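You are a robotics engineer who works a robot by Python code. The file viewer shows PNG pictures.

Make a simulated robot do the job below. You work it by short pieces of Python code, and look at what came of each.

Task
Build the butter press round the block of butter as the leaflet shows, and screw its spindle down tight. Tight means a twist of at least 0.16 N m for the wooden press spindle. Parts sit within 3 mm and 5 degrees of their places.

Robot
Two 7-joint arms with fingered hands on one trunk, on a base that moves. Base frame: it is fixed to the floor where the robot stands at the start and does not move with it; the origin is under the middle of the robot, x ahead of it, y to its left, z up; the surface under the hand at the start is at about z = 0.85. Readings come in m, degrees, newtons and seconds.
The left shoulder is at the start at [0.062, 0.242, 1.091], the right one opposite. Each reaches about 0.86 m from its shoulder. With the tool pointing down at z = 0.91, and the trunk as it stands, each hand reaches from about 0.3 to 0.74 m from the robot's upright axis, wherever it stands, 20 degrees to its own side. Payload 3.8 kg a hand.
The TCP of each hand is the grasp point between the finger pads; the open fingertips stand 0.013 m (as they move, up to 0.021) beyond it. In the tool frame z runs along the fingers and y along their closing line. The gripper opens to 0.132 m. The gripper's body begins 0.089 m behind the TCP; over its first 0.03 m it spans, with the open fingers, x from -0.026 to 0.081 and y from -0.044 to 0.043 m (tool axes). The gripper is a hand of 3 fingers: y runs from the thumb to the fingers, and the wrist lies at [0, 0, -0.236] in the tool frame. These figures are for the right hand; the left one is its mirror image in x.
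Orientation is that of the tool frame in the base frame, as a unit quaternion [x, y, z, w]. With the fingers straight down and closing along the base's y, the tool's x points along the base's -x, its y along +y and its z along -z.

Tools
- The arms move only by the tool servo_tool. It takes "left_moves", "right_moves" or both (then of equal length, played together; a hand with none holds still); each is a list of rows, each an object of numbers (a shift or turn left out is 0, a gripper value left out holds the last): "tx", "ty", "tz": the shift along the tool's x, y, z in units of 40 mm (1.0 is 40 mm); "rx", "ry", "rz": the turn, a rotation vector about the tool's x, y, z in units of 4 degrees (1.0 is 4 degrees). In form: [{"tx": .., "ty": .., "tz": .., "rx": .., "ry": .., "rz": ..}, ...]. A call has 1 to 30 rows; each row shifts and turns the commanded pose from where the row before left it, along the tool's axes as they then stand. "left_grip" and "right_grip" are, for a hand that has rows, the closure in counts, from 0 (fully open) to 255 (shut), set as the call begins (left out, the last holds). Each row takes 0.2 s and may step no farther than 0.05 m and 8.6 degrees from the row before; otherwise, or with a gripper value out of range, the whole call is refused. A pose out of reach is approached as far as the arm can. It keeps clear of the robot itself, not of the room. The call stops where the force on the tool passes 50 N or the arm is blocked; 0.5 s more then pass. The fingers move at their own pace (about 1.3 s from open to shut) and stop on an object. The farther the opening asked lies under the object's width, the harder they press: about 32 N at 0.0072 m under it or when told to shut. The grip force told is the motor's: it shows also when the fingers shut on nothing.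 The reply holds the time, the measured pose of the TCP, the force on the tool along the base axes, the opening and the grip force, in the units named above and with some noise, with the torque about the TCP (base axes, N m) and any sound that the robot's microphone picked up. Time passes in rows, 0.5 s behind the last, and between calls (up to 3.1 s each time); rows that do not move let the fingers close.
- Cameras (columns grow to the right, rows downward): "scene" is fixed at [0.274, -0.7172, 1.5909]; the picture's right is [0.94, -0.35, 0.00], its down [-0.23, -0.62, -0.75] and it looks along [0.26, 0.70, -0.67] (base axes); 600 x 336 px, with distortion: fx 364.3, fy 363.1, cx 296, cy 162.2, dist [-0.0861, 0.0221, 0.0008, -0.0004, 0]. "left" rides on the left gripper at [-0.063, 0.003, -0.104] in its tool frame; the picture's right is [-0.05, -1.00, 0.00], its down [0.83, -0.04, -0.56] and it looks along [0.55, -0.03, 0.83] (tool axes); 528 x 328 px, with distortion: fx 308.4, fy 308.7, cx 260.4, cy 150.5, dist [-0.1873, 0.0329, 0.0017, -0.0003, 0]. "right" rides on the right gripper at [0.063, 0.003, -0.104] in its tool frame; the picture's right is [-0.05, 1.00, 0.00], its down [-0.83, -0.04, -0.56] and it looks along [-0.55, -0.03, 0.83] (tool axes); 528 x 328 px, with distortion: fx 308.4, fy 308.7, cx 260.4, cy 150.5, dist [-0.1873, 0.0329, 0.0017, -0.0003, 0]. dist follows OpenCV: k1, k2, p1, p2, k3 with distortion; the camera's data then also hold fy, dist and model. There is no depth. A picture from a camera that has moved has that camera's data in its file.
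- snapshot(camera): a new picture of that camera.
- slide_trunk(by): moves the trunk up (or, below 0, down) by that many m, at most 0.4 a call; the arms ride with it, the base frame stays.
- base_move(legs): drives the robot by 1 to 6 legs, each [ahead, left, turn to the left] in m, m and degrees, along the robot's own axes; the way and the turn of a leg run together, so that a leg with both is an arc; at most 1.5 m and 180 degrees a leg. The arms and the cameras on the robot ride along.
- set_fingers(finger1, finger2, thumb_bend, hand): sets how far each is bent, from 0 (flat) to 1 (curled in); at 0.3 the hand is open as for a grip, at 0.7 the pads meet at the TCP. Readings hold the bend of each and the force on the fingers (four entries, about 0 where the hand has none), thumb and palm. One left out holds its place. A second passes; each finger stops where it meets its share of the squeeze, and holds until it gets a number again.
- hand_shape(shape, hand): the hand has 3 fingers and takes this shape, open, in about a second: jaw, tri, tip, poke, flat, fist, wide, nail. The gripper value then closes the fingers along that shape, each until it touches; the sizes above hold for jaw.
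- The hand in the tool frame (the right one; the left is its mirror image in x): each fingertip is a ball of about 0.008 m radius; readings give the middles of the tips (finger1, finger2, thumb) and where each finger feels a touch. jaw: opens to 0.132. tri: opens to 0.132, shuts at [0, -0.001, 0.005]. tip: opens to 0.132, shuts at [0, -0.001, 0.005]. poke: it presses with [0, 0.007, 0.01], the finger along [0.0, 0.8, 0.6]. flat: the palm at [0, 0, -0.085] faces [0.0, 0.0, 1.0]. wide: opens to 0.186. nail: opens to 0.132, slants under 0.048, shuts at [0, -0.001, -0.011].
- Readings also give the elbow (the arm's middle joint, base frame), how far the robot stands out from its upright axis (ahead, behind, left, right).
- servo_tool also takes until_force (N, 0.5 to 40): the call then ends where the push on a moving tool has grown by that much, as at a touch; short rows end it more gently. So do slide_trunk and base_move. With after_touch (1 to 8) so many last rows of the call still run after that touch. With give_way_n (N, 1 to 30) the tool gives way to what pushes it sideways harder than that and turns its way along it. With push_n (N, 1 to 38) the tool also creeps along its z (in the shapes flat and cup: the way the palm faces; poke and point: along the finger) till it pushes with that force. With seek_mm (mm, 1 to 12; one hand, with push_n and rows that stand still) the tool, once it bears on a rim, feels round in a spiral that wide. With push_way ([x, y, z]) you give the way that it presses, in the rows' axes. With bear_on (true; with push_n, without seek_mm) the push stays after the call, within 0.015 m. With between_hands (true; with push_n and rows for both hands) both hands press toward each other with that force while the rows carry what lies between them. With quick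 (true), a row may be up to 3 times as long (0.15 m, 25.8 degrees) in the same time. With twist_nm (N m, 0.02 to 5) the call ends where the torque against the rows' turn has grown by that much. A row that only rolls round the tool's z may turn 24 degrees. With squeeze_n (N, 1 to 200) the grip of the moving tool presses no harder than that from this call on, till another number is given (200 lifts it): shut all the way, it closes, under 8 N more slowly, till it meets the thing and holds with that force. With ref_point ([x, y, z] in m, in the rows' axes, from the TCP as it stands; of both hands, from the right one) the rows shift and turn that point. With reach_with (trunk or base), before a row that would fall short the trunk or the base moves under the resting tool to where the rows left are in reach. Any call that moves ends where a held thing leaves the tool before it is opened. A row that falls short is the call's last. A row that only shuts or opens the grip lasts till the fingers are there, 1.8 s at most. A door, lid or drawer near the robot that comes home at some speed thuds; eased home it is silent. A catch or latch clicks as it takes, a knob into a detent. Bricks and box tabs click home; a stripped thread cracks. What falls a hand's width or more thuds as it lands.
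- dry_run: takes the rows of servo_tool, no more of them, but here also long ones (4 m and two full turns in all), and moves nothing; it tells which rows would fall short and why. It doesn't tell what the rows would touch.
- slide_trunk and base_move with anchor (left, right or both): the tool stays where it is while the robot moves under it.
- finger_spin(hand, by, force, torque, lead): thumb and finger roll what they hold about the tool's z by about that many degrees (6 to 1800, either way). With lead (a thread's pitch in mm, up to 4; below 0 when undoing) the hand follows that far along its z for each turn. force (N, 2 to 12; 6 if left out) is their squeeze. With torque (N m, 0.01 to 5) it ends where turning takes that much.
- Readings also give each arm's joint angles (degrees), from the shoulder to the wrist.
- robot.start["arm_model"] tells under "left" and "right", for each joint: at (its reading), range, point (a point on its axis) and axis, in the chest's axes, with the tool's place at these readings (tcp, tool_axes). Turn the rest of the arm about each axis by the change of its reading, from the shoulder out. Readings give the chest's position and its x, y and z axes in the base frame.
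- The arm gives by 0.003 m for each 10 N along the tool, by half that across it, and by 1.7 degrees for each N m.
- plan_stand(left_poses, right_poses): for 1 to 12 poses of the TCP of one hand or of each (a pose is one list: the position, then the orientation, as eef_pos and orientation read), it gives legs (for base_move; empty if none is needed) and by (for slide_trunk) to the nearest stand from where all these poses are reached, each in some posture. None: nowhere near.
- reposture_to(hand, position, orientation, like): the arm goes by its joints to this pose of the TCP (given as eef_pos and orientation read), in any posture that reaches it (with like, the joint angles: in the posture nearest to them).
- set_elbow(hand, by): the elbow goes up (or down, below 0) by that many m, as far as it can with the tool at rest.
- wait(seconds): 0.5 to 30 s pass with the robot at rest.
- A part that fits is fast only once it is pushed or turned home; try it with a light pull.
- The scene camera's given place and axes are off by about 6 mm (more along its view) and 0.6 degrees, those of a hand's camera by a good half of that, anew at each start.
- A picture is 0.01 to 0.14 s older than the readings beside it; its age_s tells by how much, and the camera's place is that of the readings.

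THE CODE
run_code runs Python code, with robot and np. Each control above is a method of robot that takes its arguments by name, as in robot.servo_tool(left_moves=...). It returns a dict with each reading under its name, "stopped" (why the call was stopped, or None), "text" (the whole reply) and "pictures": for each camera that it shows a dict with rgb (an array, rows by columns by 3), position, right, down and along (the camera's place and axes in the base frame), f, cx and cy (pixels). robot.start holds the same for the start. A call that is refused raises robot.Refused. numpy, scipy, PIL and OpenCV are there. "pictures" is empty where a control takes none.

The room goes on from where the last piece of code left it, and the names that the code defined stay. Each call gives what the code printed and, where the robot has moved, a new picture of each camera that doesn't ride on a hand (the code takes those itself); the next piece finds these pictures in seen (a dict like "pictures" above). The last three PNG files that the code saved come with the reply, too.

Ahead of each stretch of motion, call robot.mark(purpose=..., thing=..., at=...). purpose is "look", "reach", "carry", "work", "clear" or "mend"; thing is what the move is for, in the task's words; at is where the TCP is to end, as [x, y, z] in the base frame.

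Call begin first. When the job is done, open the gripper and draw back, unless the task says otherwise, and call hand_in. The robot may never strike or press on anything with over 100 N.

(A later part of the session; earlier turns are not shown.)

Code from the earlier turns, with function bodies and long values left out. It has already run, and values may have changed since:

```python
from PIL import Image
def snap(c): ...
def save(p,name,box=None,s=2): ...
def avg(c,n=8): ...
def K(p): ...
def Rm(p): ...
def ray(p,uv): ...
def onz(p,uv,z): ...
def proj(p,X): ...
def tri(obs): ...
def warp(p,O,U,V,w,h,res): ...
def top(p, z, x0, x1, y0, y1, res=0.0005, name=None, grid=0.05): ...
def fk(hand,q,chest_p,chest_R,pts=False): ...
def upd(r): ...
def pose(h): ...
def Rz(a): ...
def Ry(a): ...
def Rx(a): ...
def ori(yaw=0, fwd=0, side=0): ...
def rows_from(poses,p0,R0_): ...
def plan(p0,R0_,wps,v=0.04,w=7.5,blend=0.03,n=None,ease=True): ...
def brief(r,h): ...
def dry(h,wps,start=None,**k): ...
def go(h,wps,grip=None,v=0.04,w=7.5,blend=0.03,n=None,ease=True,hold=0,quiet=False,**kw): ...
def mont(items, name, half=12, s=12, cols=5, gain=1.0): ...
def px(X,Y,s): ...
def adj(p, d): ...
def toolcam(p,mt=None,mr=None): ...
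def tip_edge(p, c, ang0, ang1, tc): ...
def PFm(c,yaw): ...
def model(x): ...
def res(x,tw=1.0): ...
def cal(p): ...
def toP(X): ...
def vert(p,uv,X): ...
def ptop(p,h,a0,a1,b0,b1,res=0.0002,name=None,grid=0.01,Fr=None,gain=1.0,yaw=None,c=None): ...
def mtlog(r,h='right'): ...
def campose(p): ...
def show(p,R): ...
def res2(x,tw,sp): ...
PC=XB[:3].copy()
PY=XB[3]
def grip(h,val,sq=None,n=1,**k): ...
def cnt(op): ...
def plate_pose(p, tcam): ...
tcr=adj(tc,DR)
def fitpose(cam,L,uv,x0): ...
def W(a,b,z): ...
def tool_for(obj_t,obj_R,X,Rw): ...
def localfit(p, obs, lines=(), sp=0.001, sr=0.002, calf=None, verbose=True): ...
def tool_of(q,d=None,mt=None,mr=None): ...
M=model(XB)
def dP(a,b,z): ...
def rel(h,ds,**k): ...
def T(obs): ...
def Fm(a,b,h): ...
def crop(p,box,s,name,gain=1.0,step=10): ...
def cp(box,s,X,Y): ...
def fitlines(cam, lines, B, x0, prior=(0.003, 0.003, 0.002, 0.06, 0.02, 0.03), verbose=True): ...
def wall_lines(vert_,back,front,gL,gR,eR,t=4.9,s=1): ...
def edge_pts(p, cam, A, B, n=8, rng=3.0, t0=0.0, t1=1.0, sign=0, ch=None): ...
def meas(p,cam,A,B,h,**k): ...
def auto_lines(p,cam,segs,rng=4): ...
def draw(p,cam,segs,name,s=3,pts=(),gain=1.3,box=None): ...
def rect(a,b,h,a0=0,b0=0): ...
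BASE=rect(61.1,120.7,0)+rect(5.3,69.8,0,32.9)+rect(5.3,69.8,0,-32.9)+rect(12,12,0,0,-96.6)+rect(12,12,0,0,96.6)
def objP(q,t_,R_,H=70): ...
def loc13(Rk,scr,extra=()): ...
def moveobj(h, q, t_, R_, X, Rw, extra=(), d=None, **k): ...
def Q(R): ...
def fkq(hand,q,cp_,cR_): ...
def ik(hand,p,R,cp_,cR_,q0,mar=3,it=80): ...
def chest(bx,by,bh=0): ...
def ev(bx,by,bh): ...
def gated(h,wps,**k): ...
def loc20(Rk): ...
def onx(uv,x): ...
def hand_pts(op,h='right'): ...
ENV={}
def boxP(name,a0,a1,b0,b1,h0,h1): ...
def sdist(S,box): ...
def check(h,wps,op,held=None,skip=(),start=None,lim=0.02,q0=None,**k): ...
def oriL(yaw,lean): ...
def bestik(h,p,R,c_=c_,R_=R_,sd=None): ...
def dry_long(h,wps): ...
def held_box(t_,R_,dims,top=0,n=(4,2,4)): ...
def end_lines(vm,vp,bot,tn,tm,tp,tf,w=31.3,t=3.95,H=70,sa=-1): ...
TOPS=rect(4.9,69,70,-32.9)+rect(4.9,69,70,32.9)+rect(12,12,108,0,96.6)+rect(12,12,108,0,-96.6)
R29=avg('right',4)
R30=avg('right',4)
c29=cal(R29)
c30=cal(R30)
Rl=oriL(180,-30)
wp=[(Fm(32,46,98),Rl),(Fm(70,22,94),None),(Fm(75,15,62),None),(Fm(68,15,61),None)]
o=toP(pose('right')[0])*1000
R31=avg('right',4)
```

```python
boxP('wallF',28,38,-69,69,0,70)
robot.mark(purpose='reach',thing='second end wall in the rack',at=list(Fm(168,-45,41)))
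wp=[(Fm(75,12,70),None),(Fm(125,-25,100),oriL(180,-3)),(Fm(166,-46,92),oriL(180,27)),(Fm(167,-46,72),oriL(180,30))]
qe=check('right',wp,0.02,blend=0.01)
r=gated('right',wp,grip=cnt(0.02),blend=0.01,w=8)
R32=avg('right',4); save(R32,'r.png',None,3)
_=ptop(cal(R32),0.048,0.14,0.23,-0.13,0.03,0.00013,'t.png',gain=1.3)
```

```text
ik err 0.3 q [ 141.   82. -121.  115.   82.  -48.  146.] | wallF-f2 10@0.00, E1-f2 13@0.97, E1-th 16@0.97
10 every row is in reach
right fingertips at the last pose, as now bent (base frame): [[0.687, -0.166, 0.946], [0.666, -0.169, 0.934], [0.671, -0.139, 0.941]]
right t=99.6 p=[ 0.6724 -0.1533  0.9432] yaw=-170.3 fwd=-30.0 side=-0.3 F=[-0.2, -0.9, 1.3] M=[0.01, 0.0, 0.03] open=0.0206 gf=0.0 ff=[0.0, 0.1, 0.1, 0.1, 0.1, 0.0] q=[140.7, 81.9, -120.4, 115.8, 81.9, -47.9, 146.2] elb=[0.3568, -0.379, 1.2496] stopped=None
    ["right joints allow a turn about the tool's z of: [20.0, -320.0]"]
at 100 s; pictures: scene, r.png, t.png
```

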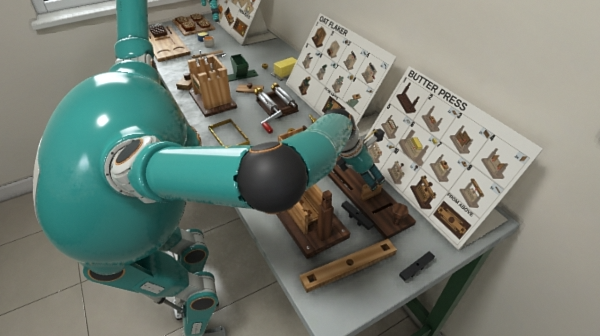

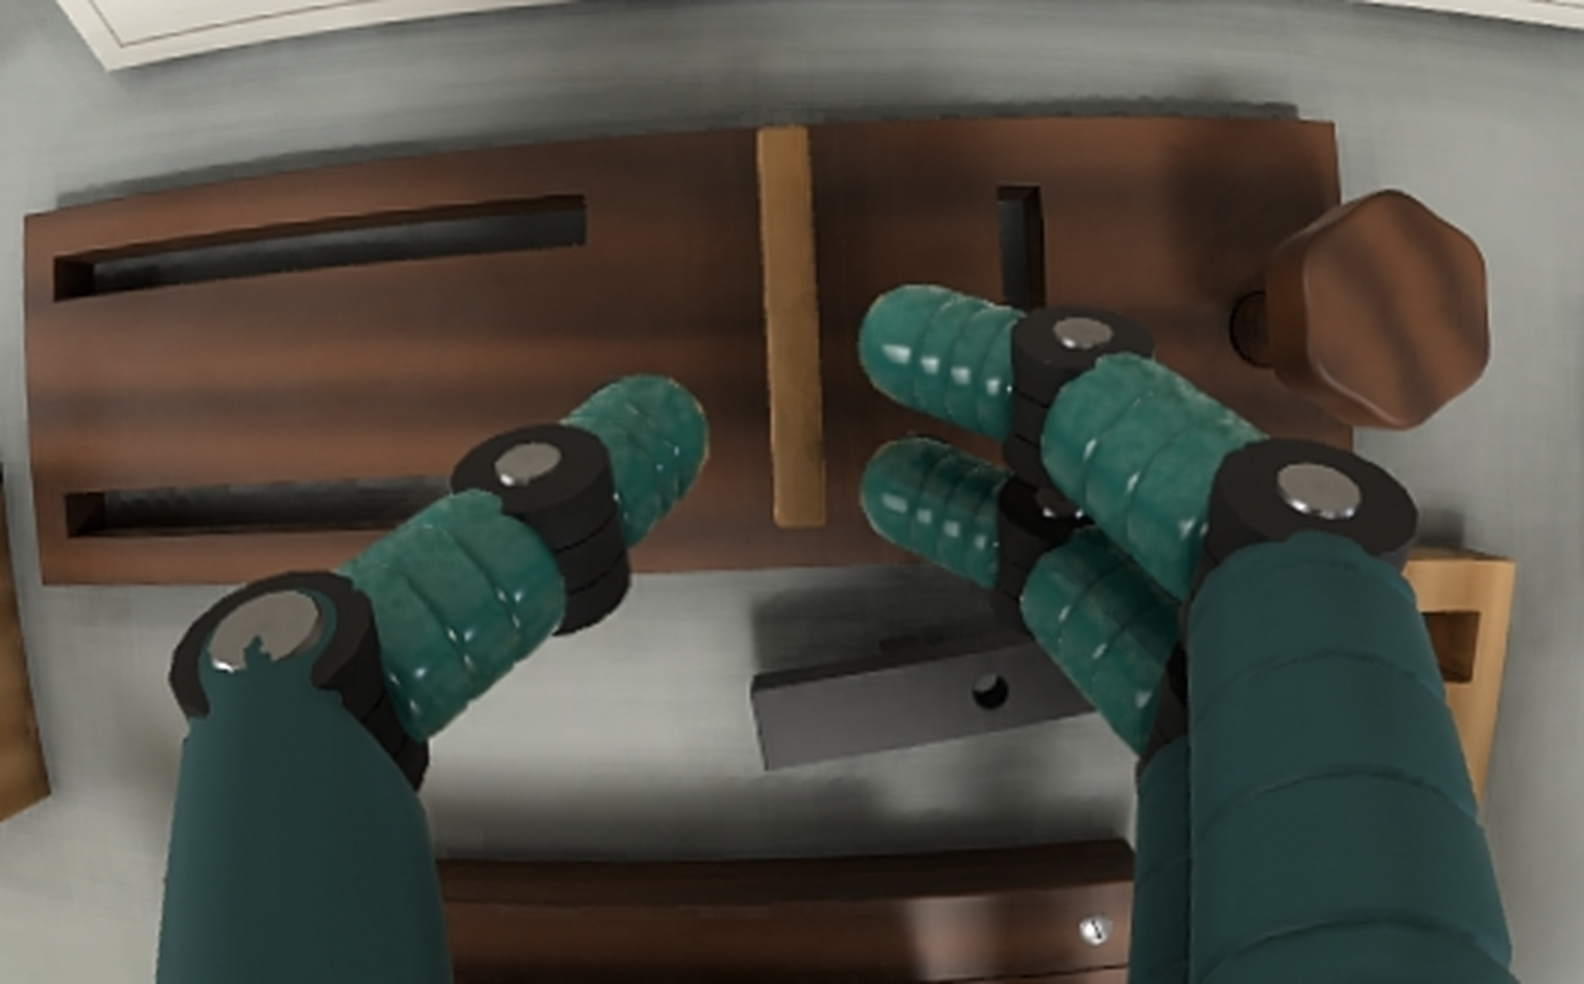

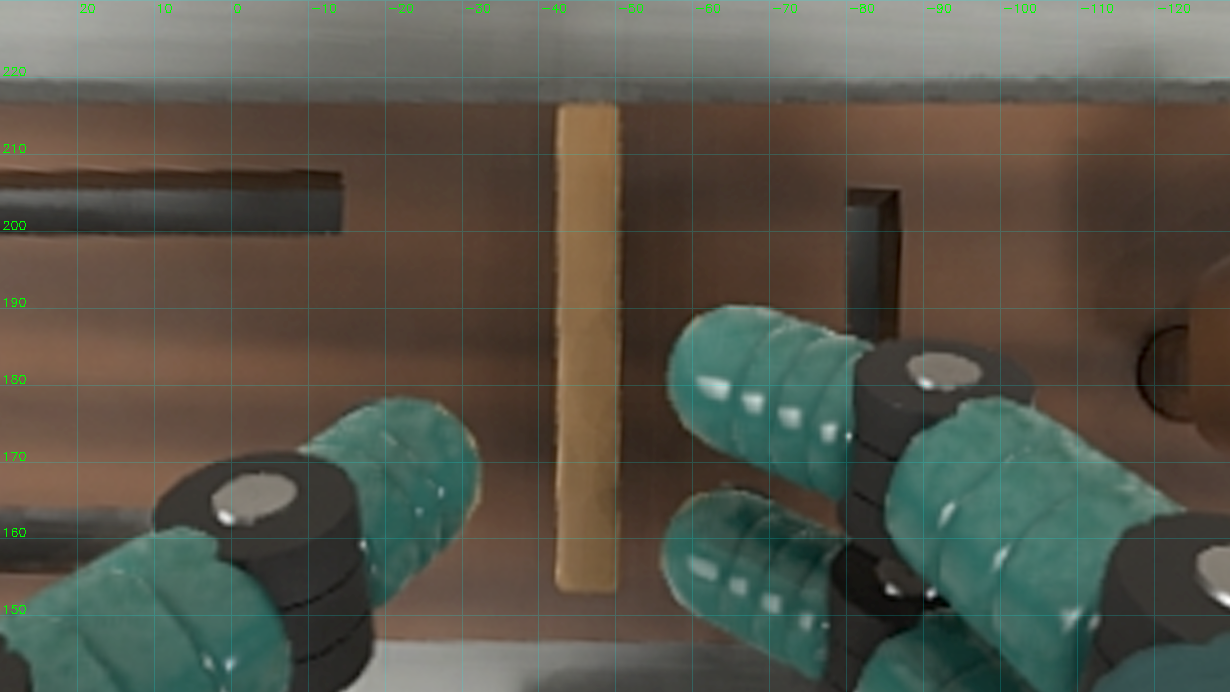

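```python
p,R=tool_of(cal(R32)); print(toP(p)*1000, tcr['position'])
Rt=oriL(180,30)@Rx(-3.5)
d=np.array([168.4,-46.3-0.7,41.0])-toP(p)*1000
r=rel('right',[(dP(d[0],d[1],-10),Rt@R.T),dP(0,0,d[2]+10)],v=0.012,blend=0.005,until_force=4)
assert not r['stopped']
r=grip('right',255,22)
R33=avg('right',4)
robot.mark(purpose='carry',thing='second end wall into the right grooves',at=list(Fm(16,-54,90)))
eR0=Rt.T@Rz(PY); et0=Rt.T@dP(16.4,0.7,7); HE=held_box(et0,eR0,(63,8,70))
o=toP(pose('right')[0])*1000
wp=[(Fm(o[0],o[1],85),None),(Fm(165,-45,125),Rz(15)@Rt),(Fm(140,-40,155),Rz(90)@Rt),(Fm(80,-50,160),Rz(165)@Rt),(Fm(40,-54,158),Rz(180)@Rt),(Fm(16,-54,156),None),(Fm(16,-54,146),None)]
qe=check('right',wp,0.005,held=HE,skip=('E1',),blend=0.012)
d=dry('right',wp,w=8,blend=0.012); save(R33,'r.png',None,3)
```

```text
[167.10511721 -45.58877419  72.69631255] [ 0.06557668  0.00128658 -0.10139669]
right t=101.3 p=[ 0.6737 -0.1552  0.9133] yaw=-170.2 fwd=-30.1 side=3.7 F=[0.5, 0.0, 0.6] M=[0.02, 0.01, 0.03] open=0.0206 gf=0.0 ff=[0.0, 0.1, 0.0, 0.0, 0.0, 0.0] q=[136.3, 78.9, -119.6, 116.7, 73.3, -49.4, 154.2] elb=[0.3766, -0.3681, 1.2393] stopped=None
    ["right joints allow a turn about the tool's z of: [20.0, -330.0]"]
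right t=102.8 p=[ 0.6739 -0.1552  0.9133] yaw=-170.2 fwd=-30.1 side=3.7 F=[0.5, -0.9, -0.2] M=[0.02, -0.02, 0.02] open=0.0052 gf=22.1 ff=[10.4, 10.3, 0.0, 0.1, 20.9, 0.1] q=[136.3, 78.9, -119.6, 116.6, 73.3, -49.4, 154.2] elb=[0.3766, -0.3681, 1.2393] stopped=None
    ["right joints allow a turn about the tool's z of: [20.0, -330.0]"]
   tips [[0.0125, 0.0089, 0.0057], [-0.0118, 0.0094, 0.0048], [0.0, -0.0103, 0.0034]]
ik err 0.3 q [ 127.   75.  -93.   91.  129. -112.  -55.] | rack-held -1@0.00, tenonR-th 7@0.99, table-held 13@0.00, wallN-held 13@0.99, wallF-held 13@0.99
26 every row is in reach
right fingertips at the last pose, as now bent (base frame): [[0.511, -0.181, 1.019], [0.532, -0.178, 1.007], [0.525, -0.198, 1.014]]
at 103 s; pictures: scene, r.png
```

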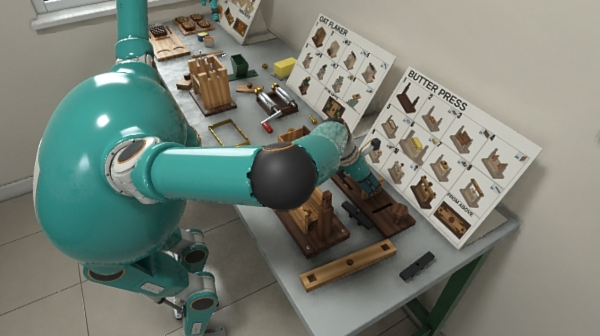

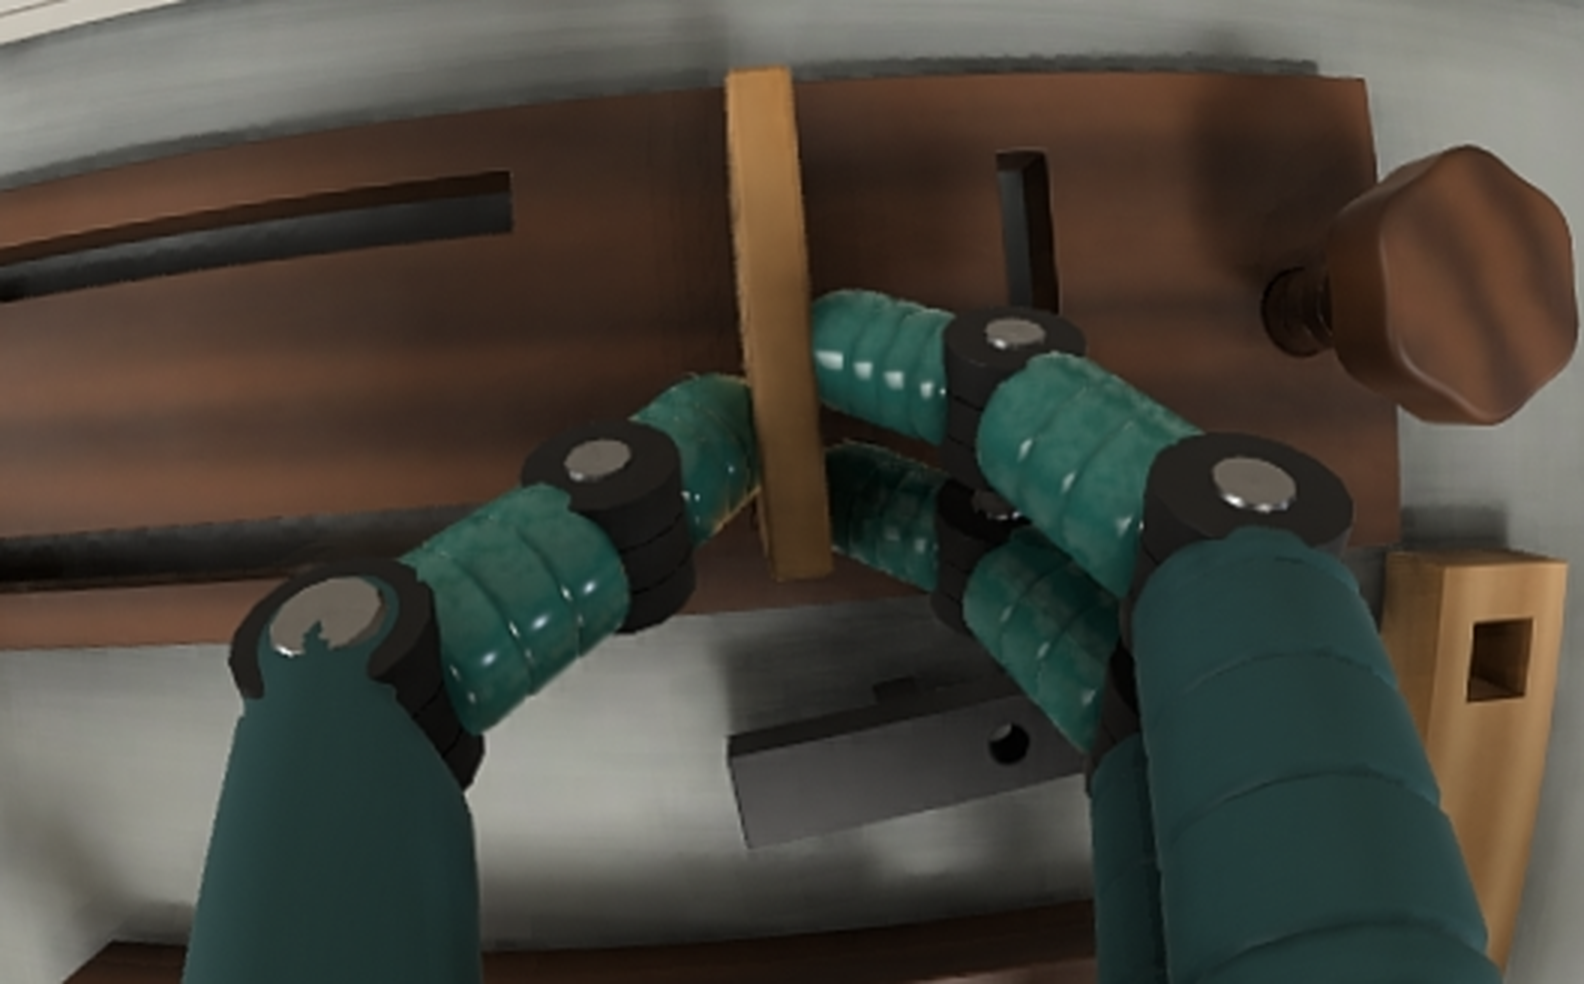

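```python
r=rel('right',[dP(0,0,20)],v=0.008,until_force=6,ease=False)
assert not r['stopped']
r=go('right',wp,w=8,blend=0.012); del ENV['E1']
R34=avg('right',6); save(R34,'r.png',None,3); print(r['right_fingertips'])
Image.fromarray(np.vstack([np.hstack([crop(q,b,9,None,gain=1.5) for q in (R33,R34)]) for b in ((225,15,305,125),(225,150,305,200))])).save('m2.png')
```

```text
right t=104.0 p=[ 0.6742 -0.1554  0.9326] yaw=-170.3 fwd=-30.0 side=3.6 F=[-0.2, -1.0, 0.3] M=[0.02, 0.02, 0.0] open=0.0052 gf=21.9 ff=[10.2, 10.2, 0.0, 0.0, 20.3, 0.0] q=[138.2, 80.0, -118.4, 116.6, 76.5, -51.4, 151.7] elb=[0.3708, -0.3709, 1.2446] stopped=None
    ["right joints allow a turn about the tool's z of: [20.0, -320.0]"]
right t=109.6 p=[ 0.5249 -0.1878  1.0194] yaw=9.9 fwd=-30.2 side=3.2 F=[1.2, 0.2, -0.3] M=[-0.03, -0.01, 0.01] open=0.0052 gf=21.8 ff=[10.0, 10.1, 0.1, 0.1, 20.2, 0.1] q=[130.1, 75.0, -97.6, 90.8, 130.1, -110.7, -55.9] elb=[0.395, -0.3532, 1.2266] stopped=None
    ["right joints allow a turn about the tool's z of: [240.0, -120.0]"]
[[0.0125, 0.0089, 0.0057], [-0.0118, 0.0094, 0.0048], [0.0, -0.0103, 0.0034]]
at 110 s; pictures: scene, r.png, m2.png
```

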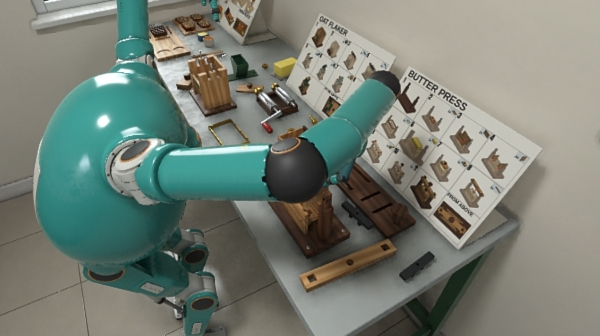

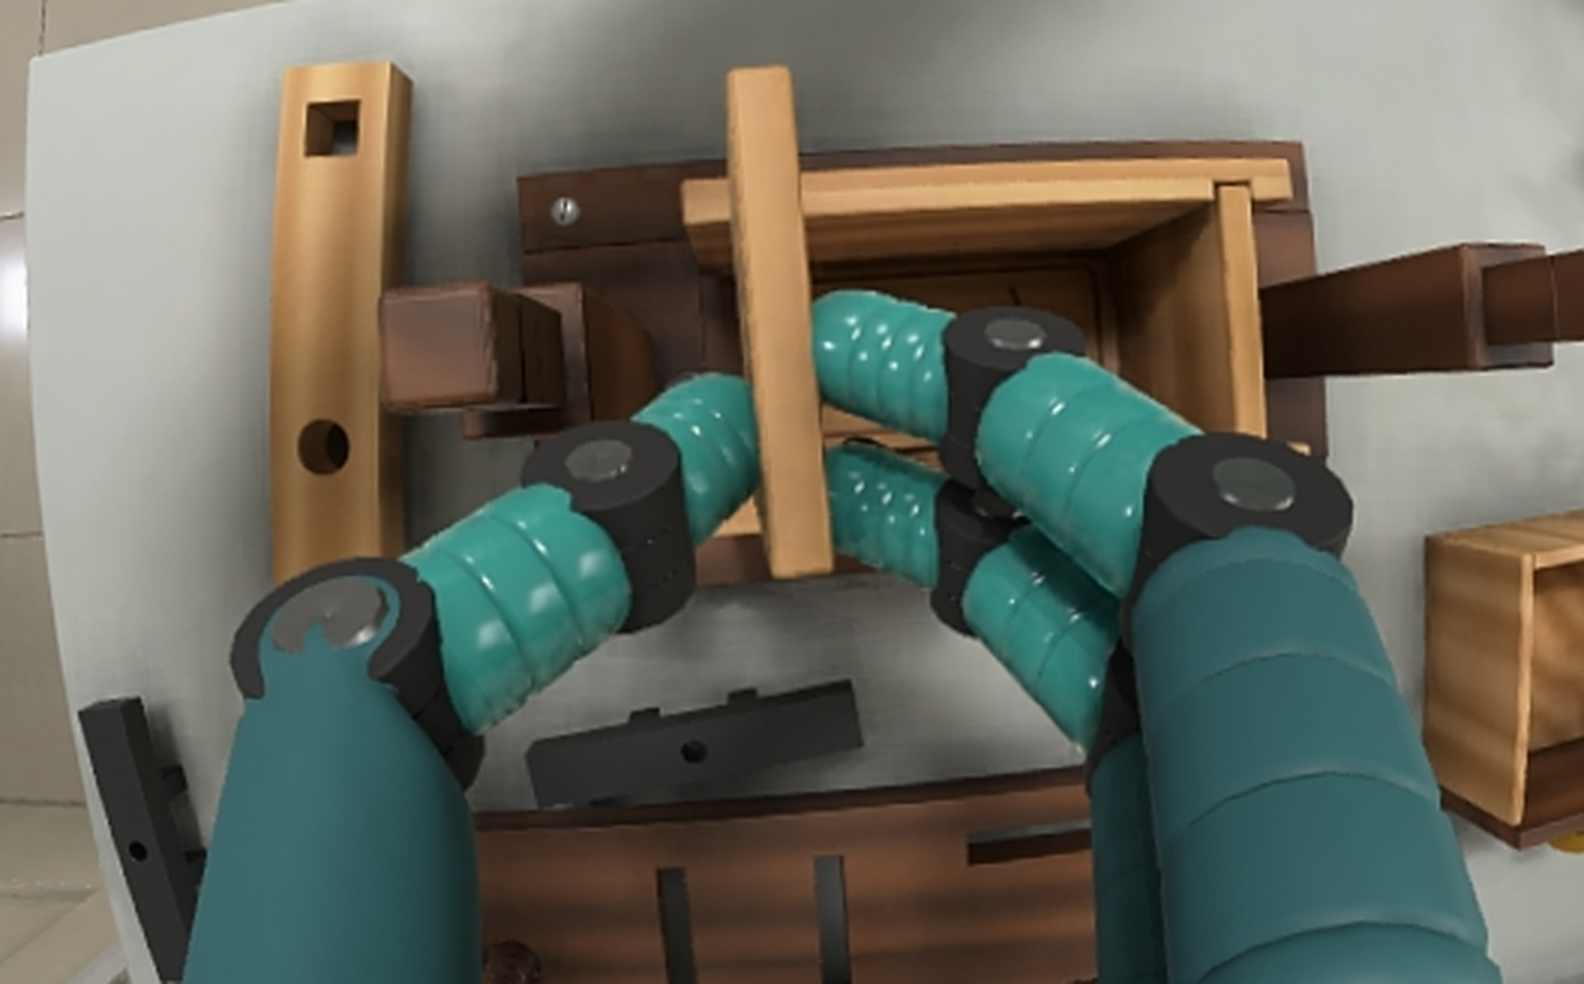

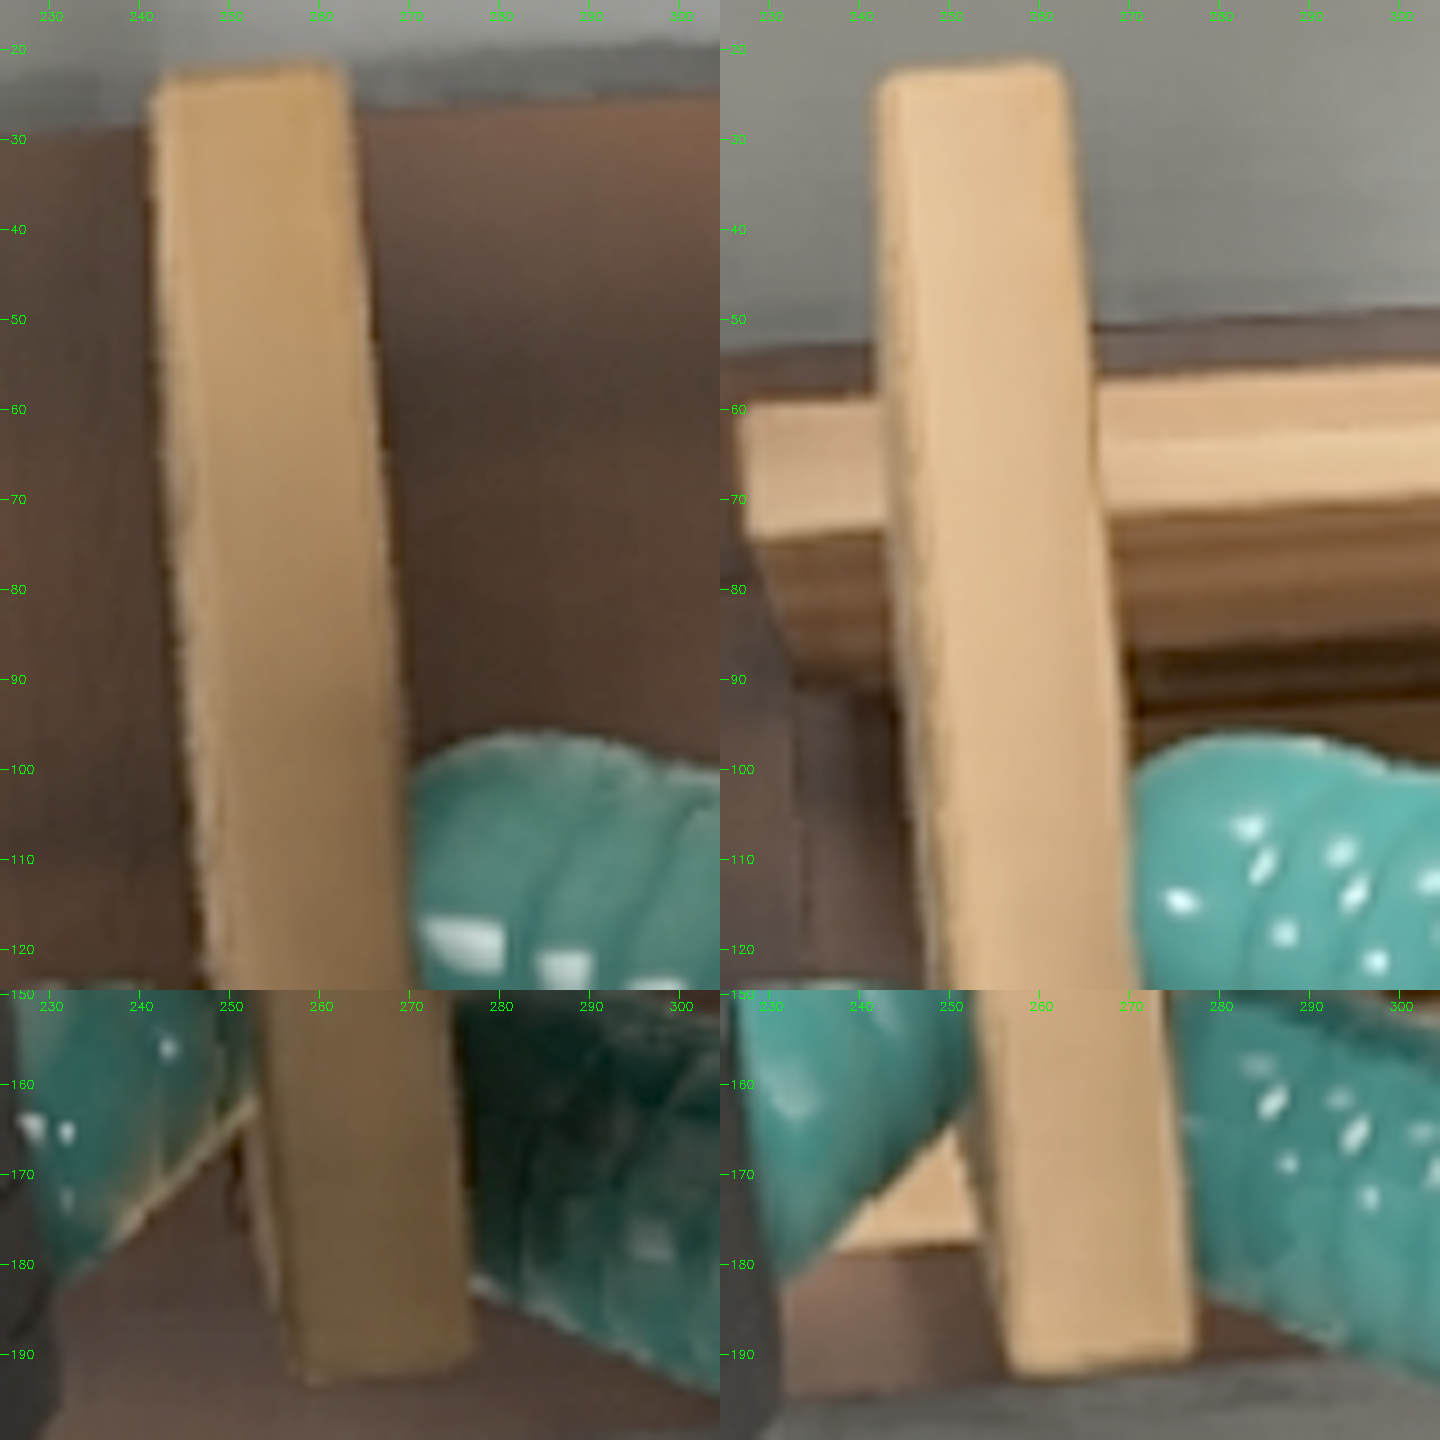

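```python
w_,t_,H_=31.5,3.95,70
Ls=[((-w_,t_,-H_),(w_,t_,-H_),u) for u in [(242.6,66),(244.0,85),(247.2,120)]]+[((-w_,t_,0),(-w_,t_,-H_),u) for u in [(250.5,167),(253.2,177)]]
Ls+=[((-w_,t_,-.3),(w_,t_,-.3),u) for u in [(241.9,25),(249.3,120),(254,170),(256.3,188)]]+[((-w_,-t_,-.3),(w_,-t_,-.3),u) for u in [(263,25),(266.5,60),(271,120),(276,170),(277.3,188)]]
Ls+=[((w_,-t_,-.3),(w_,t_,-.3),(252,21.8)),((-w_,-t_,-.3),(-w_,t_,-.3),(267,191.9))]
et,eR=fitlines(tcr,Ls,eR0,np.r_[et0,0,0,0],prior=(.002,.003,.0015,.08,.006,.08)); print(et0*1000)
c34=cal(R34)
ls=auto_lines(R34,c34,[((-61.1,-115,0),(-61.1,-65,0),4),((-61.1,-30,0),(-61.1,110,0),5),((-55,-120.7,0),(-28,-120.7,0),3),((-56,120.7,0),(-20,120.7,0),3),((61.1,-72,0),(61.1,-60,0),2)],rng=4)
q34=localfit(R34,[(M['sNR'],px(565,211,3))],ls,sp=0.0015); draw(R34,q34,BASE+TOPS,'m.png',pts=[l[2] for l in ls]); p,R=objP(q34,et,eR@Rz(180),70)
pts={'N endR out':(226.3,59.3),'N endR in':(227.3,74.5),'N endL out':px(1288,159,3),'N endL in':px(1294,199,3),'N mid in':(300,69.6),'N mid out':(300,55.4),'F out':(245,177.8),'F endL in':px(1310,444,3),'end in':px(1235,400,3),'end out':px(1264,400,3),'gL':px(1232,182,3)}
for k_,uv in pts.items(): print(k_,(toP(onz(q34,uv,PC[2]+0.0697))*1000).round(1))
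print('foot corners',[(toP(p+R@(et+eR@np.array([a,b,-70])/1000))*1000).round(1) for a in (-31.5,31.5) for b in (-3.95,3.95)])
```

```text
[17.94 -0.41  0.51] [ 1.11 -0.01 -0.01] res [ 0.2 -0.1  0.1 -0.3  0.3  0.3 -0.5 -0.2  0.5 -0.1  0.2 -0.5  0.2  0.
  0.1 -0.2]
[17.70281662 -0.82920528  2.09110073]
cam shift (press axes, mm) [ 0.06 -0.01 -2.04] rot [-0.    0.01  0.01] res [-0.4 -0.8 -0.  -0.1 -0.2 -0.1 -0.4 -0.4  0.2  0.1  0.   0.4  0.5 -0.8
  0.2  0.1 -0.2 -0.1  0.6]
top [  0.3 -53.8 152.8] foot [  0.1 -55.3  82.8] ypr [ 0.71  0.18 -1.21]
N endR out [-38.5 -69.7  69.7]
N endR in [-28.7 -69.7  69.7]
N endL out [-37.9  69.1  69.7]
N endL in [-28.5  69.5  69.7]
N mid in [-28.7 -23.3  69.7]
N mid out [-38.  -22.5  69.7]
F out [ 37.5 -63.5  69.7]
F endL in [28.1 69.1 69.7]
end in [16.8 50.1 69.7]
end out [17.2 57.6 69.7]
gL [-32.5  53.7  69.7]
foot corners [array([ 31.5, -51. ,  82.6]), array([ 31.6, -58.9,  82.8]), array([-31.5, -51.7,  82.8]), array([-31.4, -59.6,  83. ])]
at 110 s; pictures: m.png
```

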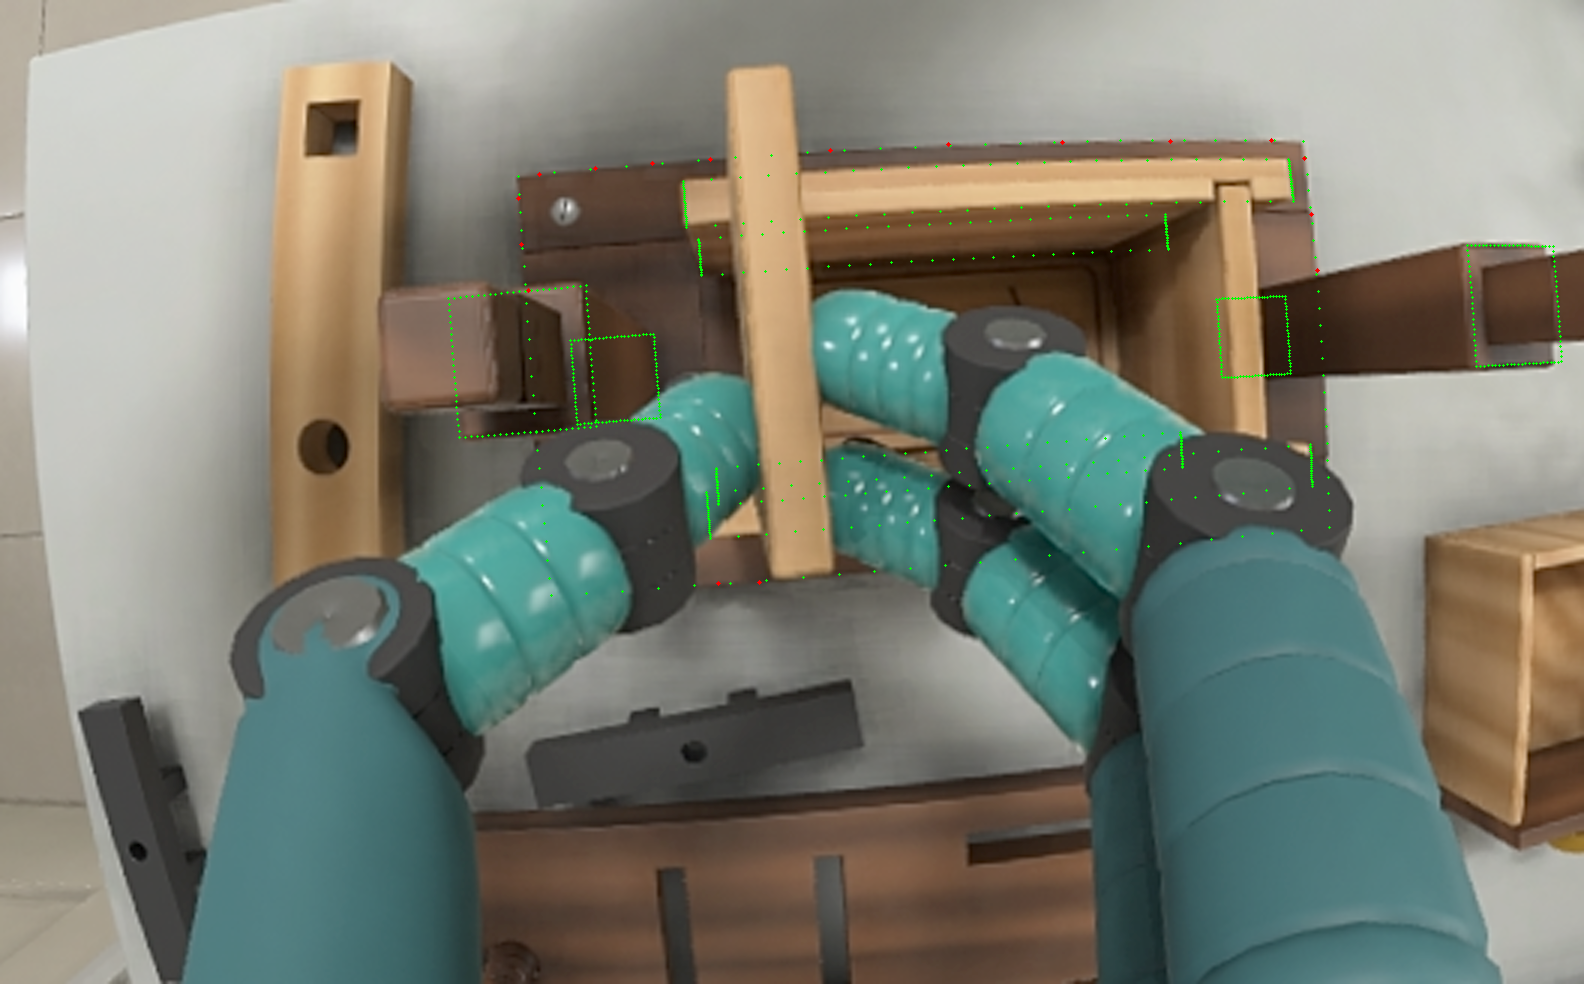

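```python
r=moveobj('right',q34,et,eR@Rz(180),Fm(-0.4,-54.5,145),Rz(PY),extra=[dP(0,0,-12)],v=0.0025,w=1.0,blend=0,ease=False,until_force=4)
if not r['stopped']: r=rel('right',[dP(0,0,-37)],v=0.005,blend=0,ease=False,until_force=5)
R35=avg('right',4); save(R35,'r.png',None,3); _=objP(cal(R35),et,eR@Rz(180),70)
```

```text
shift [-0.7 -0.7 -7.7] turn [ 1.21 -0.17 -0.71]
right t=111.5 p=[ 0.525  -0.1897  0.9994] yaw=9.9 fwd=-29.8 side=4.3 F=[0.2, 0.2, 0.0] M=[0.01, 0.04, 0.01] open=0.0052 gf=21.7 ff=[10.0, 10.1, 0.0, 0.1, 20.0, 0.0] q=[127.7, 75.8, -97.4, 92.1, 129.1, -107.8, -56.4] elb=[0.3976, -0.3571, 1.2186] stopped=None
    ["right joints allow a turn about the tool's z of: [240.0, -120.0]"]
right t=113.5 p=[ 0.5242 -0.1881  0.9619] yaw=9.9 fwd=-29.8 side=4.3 F=[-0.2, 0.7, -0.5] M=[-0.02, 0.03, 0.03] open=0.0052 gf=21.9 ff=[10.0, 10.1, 0.1, 0.1, 20.0, 0.0] q=[124.0, 75.1, -98.9, 93.6, 127.0, -103.0, -57.2] elb=[0.401, -0.3571, 1.208] stopped=None
    ["right joints allow a turn about the tool's z of: [240.0, -120.0]"]
top [ -1.8 -55.8  97.8] foot [ -1.6 -56.   27.8] ypr [ 0.23 -0.14 -0.18]
at 114 s; pictures: scene, r.png
```

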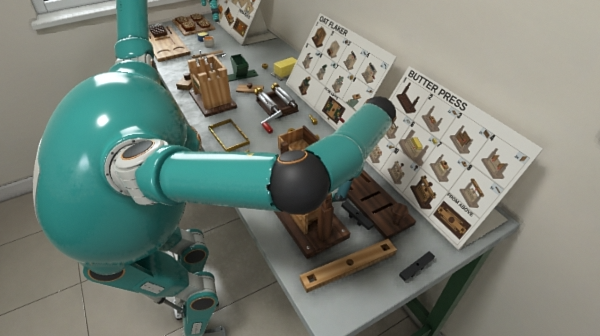

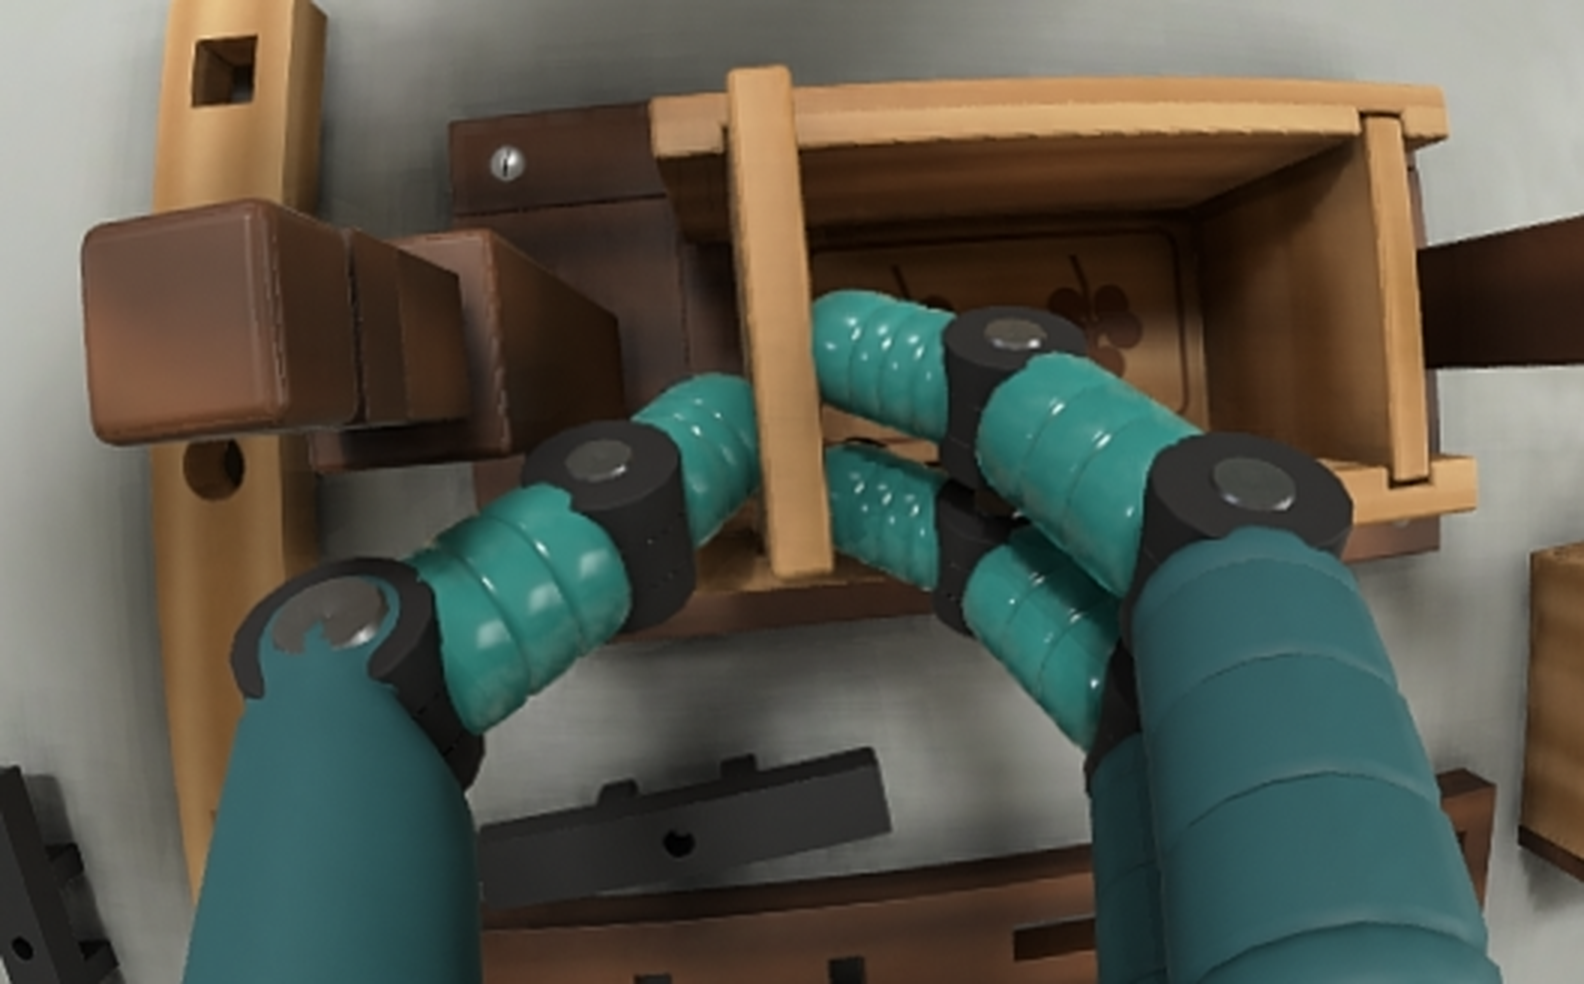

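```python
robot.mark(purpose='clear',thing='second end wall',at=list(Fm(16,-54,90)))
r=grip('right',255,2)
r=grip('right',cnt(0.012))
R36=avg('right',4); save(R36,'r.png',None,3)
_=ptop(cal(R36),0.0697,-0.05,0.05,-0.09,0.09,0.00013,'t.png',gain=1.3)
```

```text
right t=114.2 p=[ 0.5242 -0.188   0.962 ] yaw=9.9 fwd=-29.7 side=4.3 F=[0.6, -0.2, -0.9] M=[0.01, 0.0, 0.02] open=0.0043 gf=4.0 ff=[3.4, 3.6, 0.0, 0.0, 7.0, 0.0] q=[124.0, 75.2, -98.9, 93.6, 127.0, -103.0, -57.2] elb=[0.401, -0.3571, 1.208] stopped=None
    ["right joints allow a turn about the tool's z of: [240.0, -120.0]"]
   tips [[0.0119, 0.0096, 0.0048], [-0.0124, 0.0101, 0.005], [-0.0002, -0.0115, 0.0036]]
right t=115.1 p=[ 0.5243 -0.188   0.9621] yaw=9.9 fwd=-29.7 side=4.3 F=[-0.7, 0.3, 0.7] M=[0.03, -0.01, -0.01] open=0.0095 gf=0.1 ff=[0.0, 0.1, 0.1, 0.1, 0.2, 0.1] q=[124.1, 75.2, -98.9, 93.6, 127.0, -103.0, -57.2] elb=[0.401, -0.3571, 1.208] stopped=None
    ["right joints allow a turn about the tool's z of: [240.0, -120.0]"]
   tips [[0.0112, 0.0126, 0.0062], [-0.0124, 0.0138, 0.0061], [0.0003, -0.0143, 0.0038]]
at 115 s; pictures: scene, r.png, t.png
```

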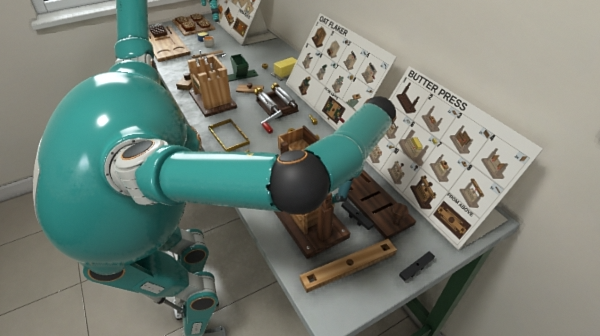

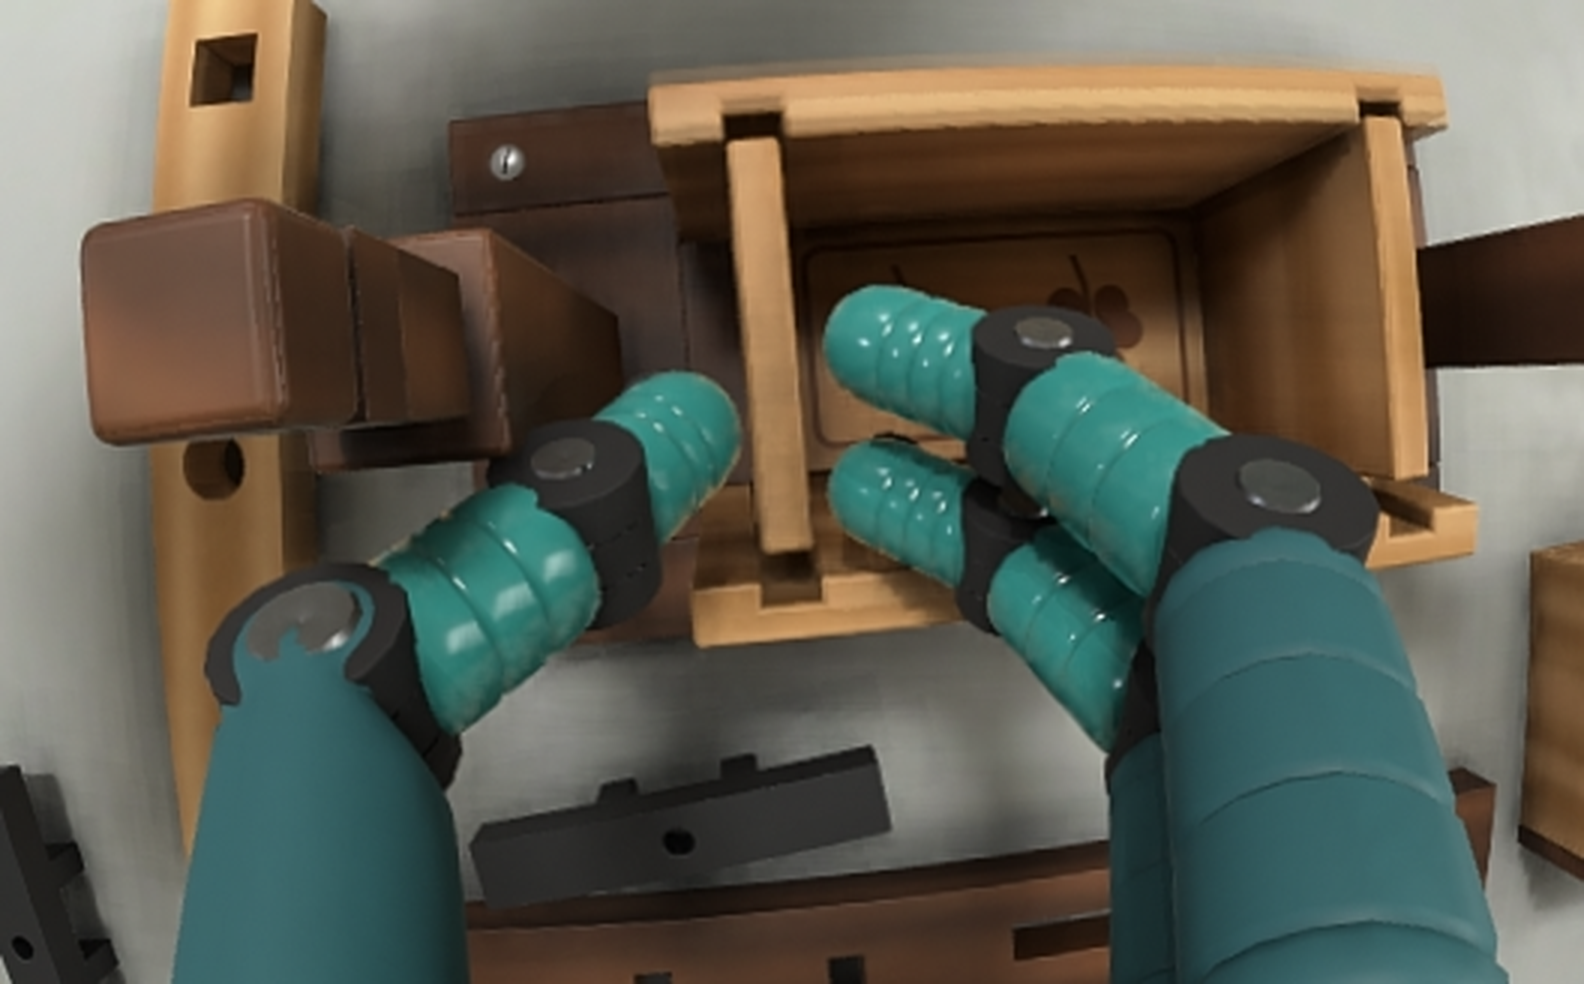

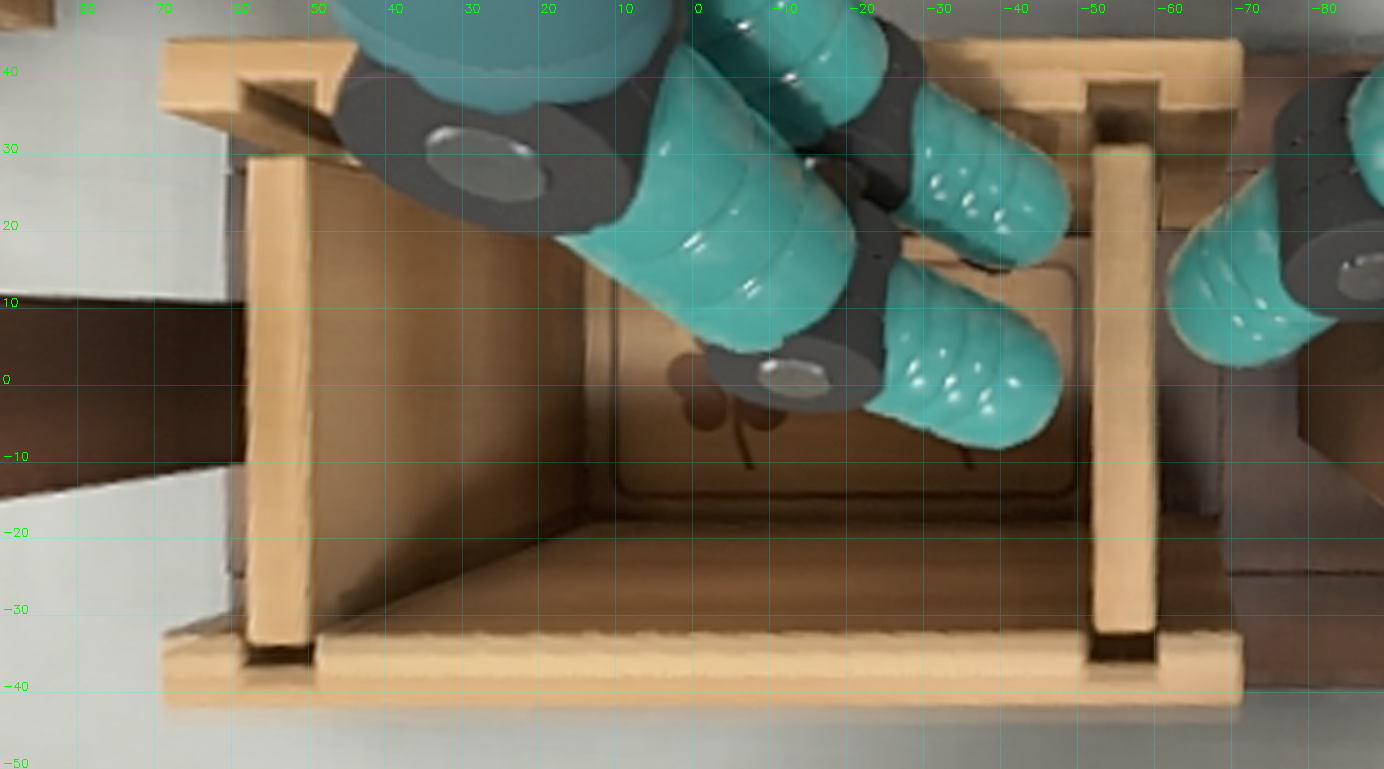

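```python
R37=avg('right',4)
_=ptop(cal(R37),0.0697,-0.055,0.055,-0.09,0.09,0.00013,'t.png',gain=1.3)
print(toP(onz(cal(R34),[px(565,211,3)],PC[2]))*1000, toP(onz(cal(R37),[px(507,162,3)],PC[2]))*1000)
```

```text
[ -49.95567702 -108.0248465     0.        ] [ -51.35695186 -109.57261094    0.        ]
at 115 s; pictures: t.png
```

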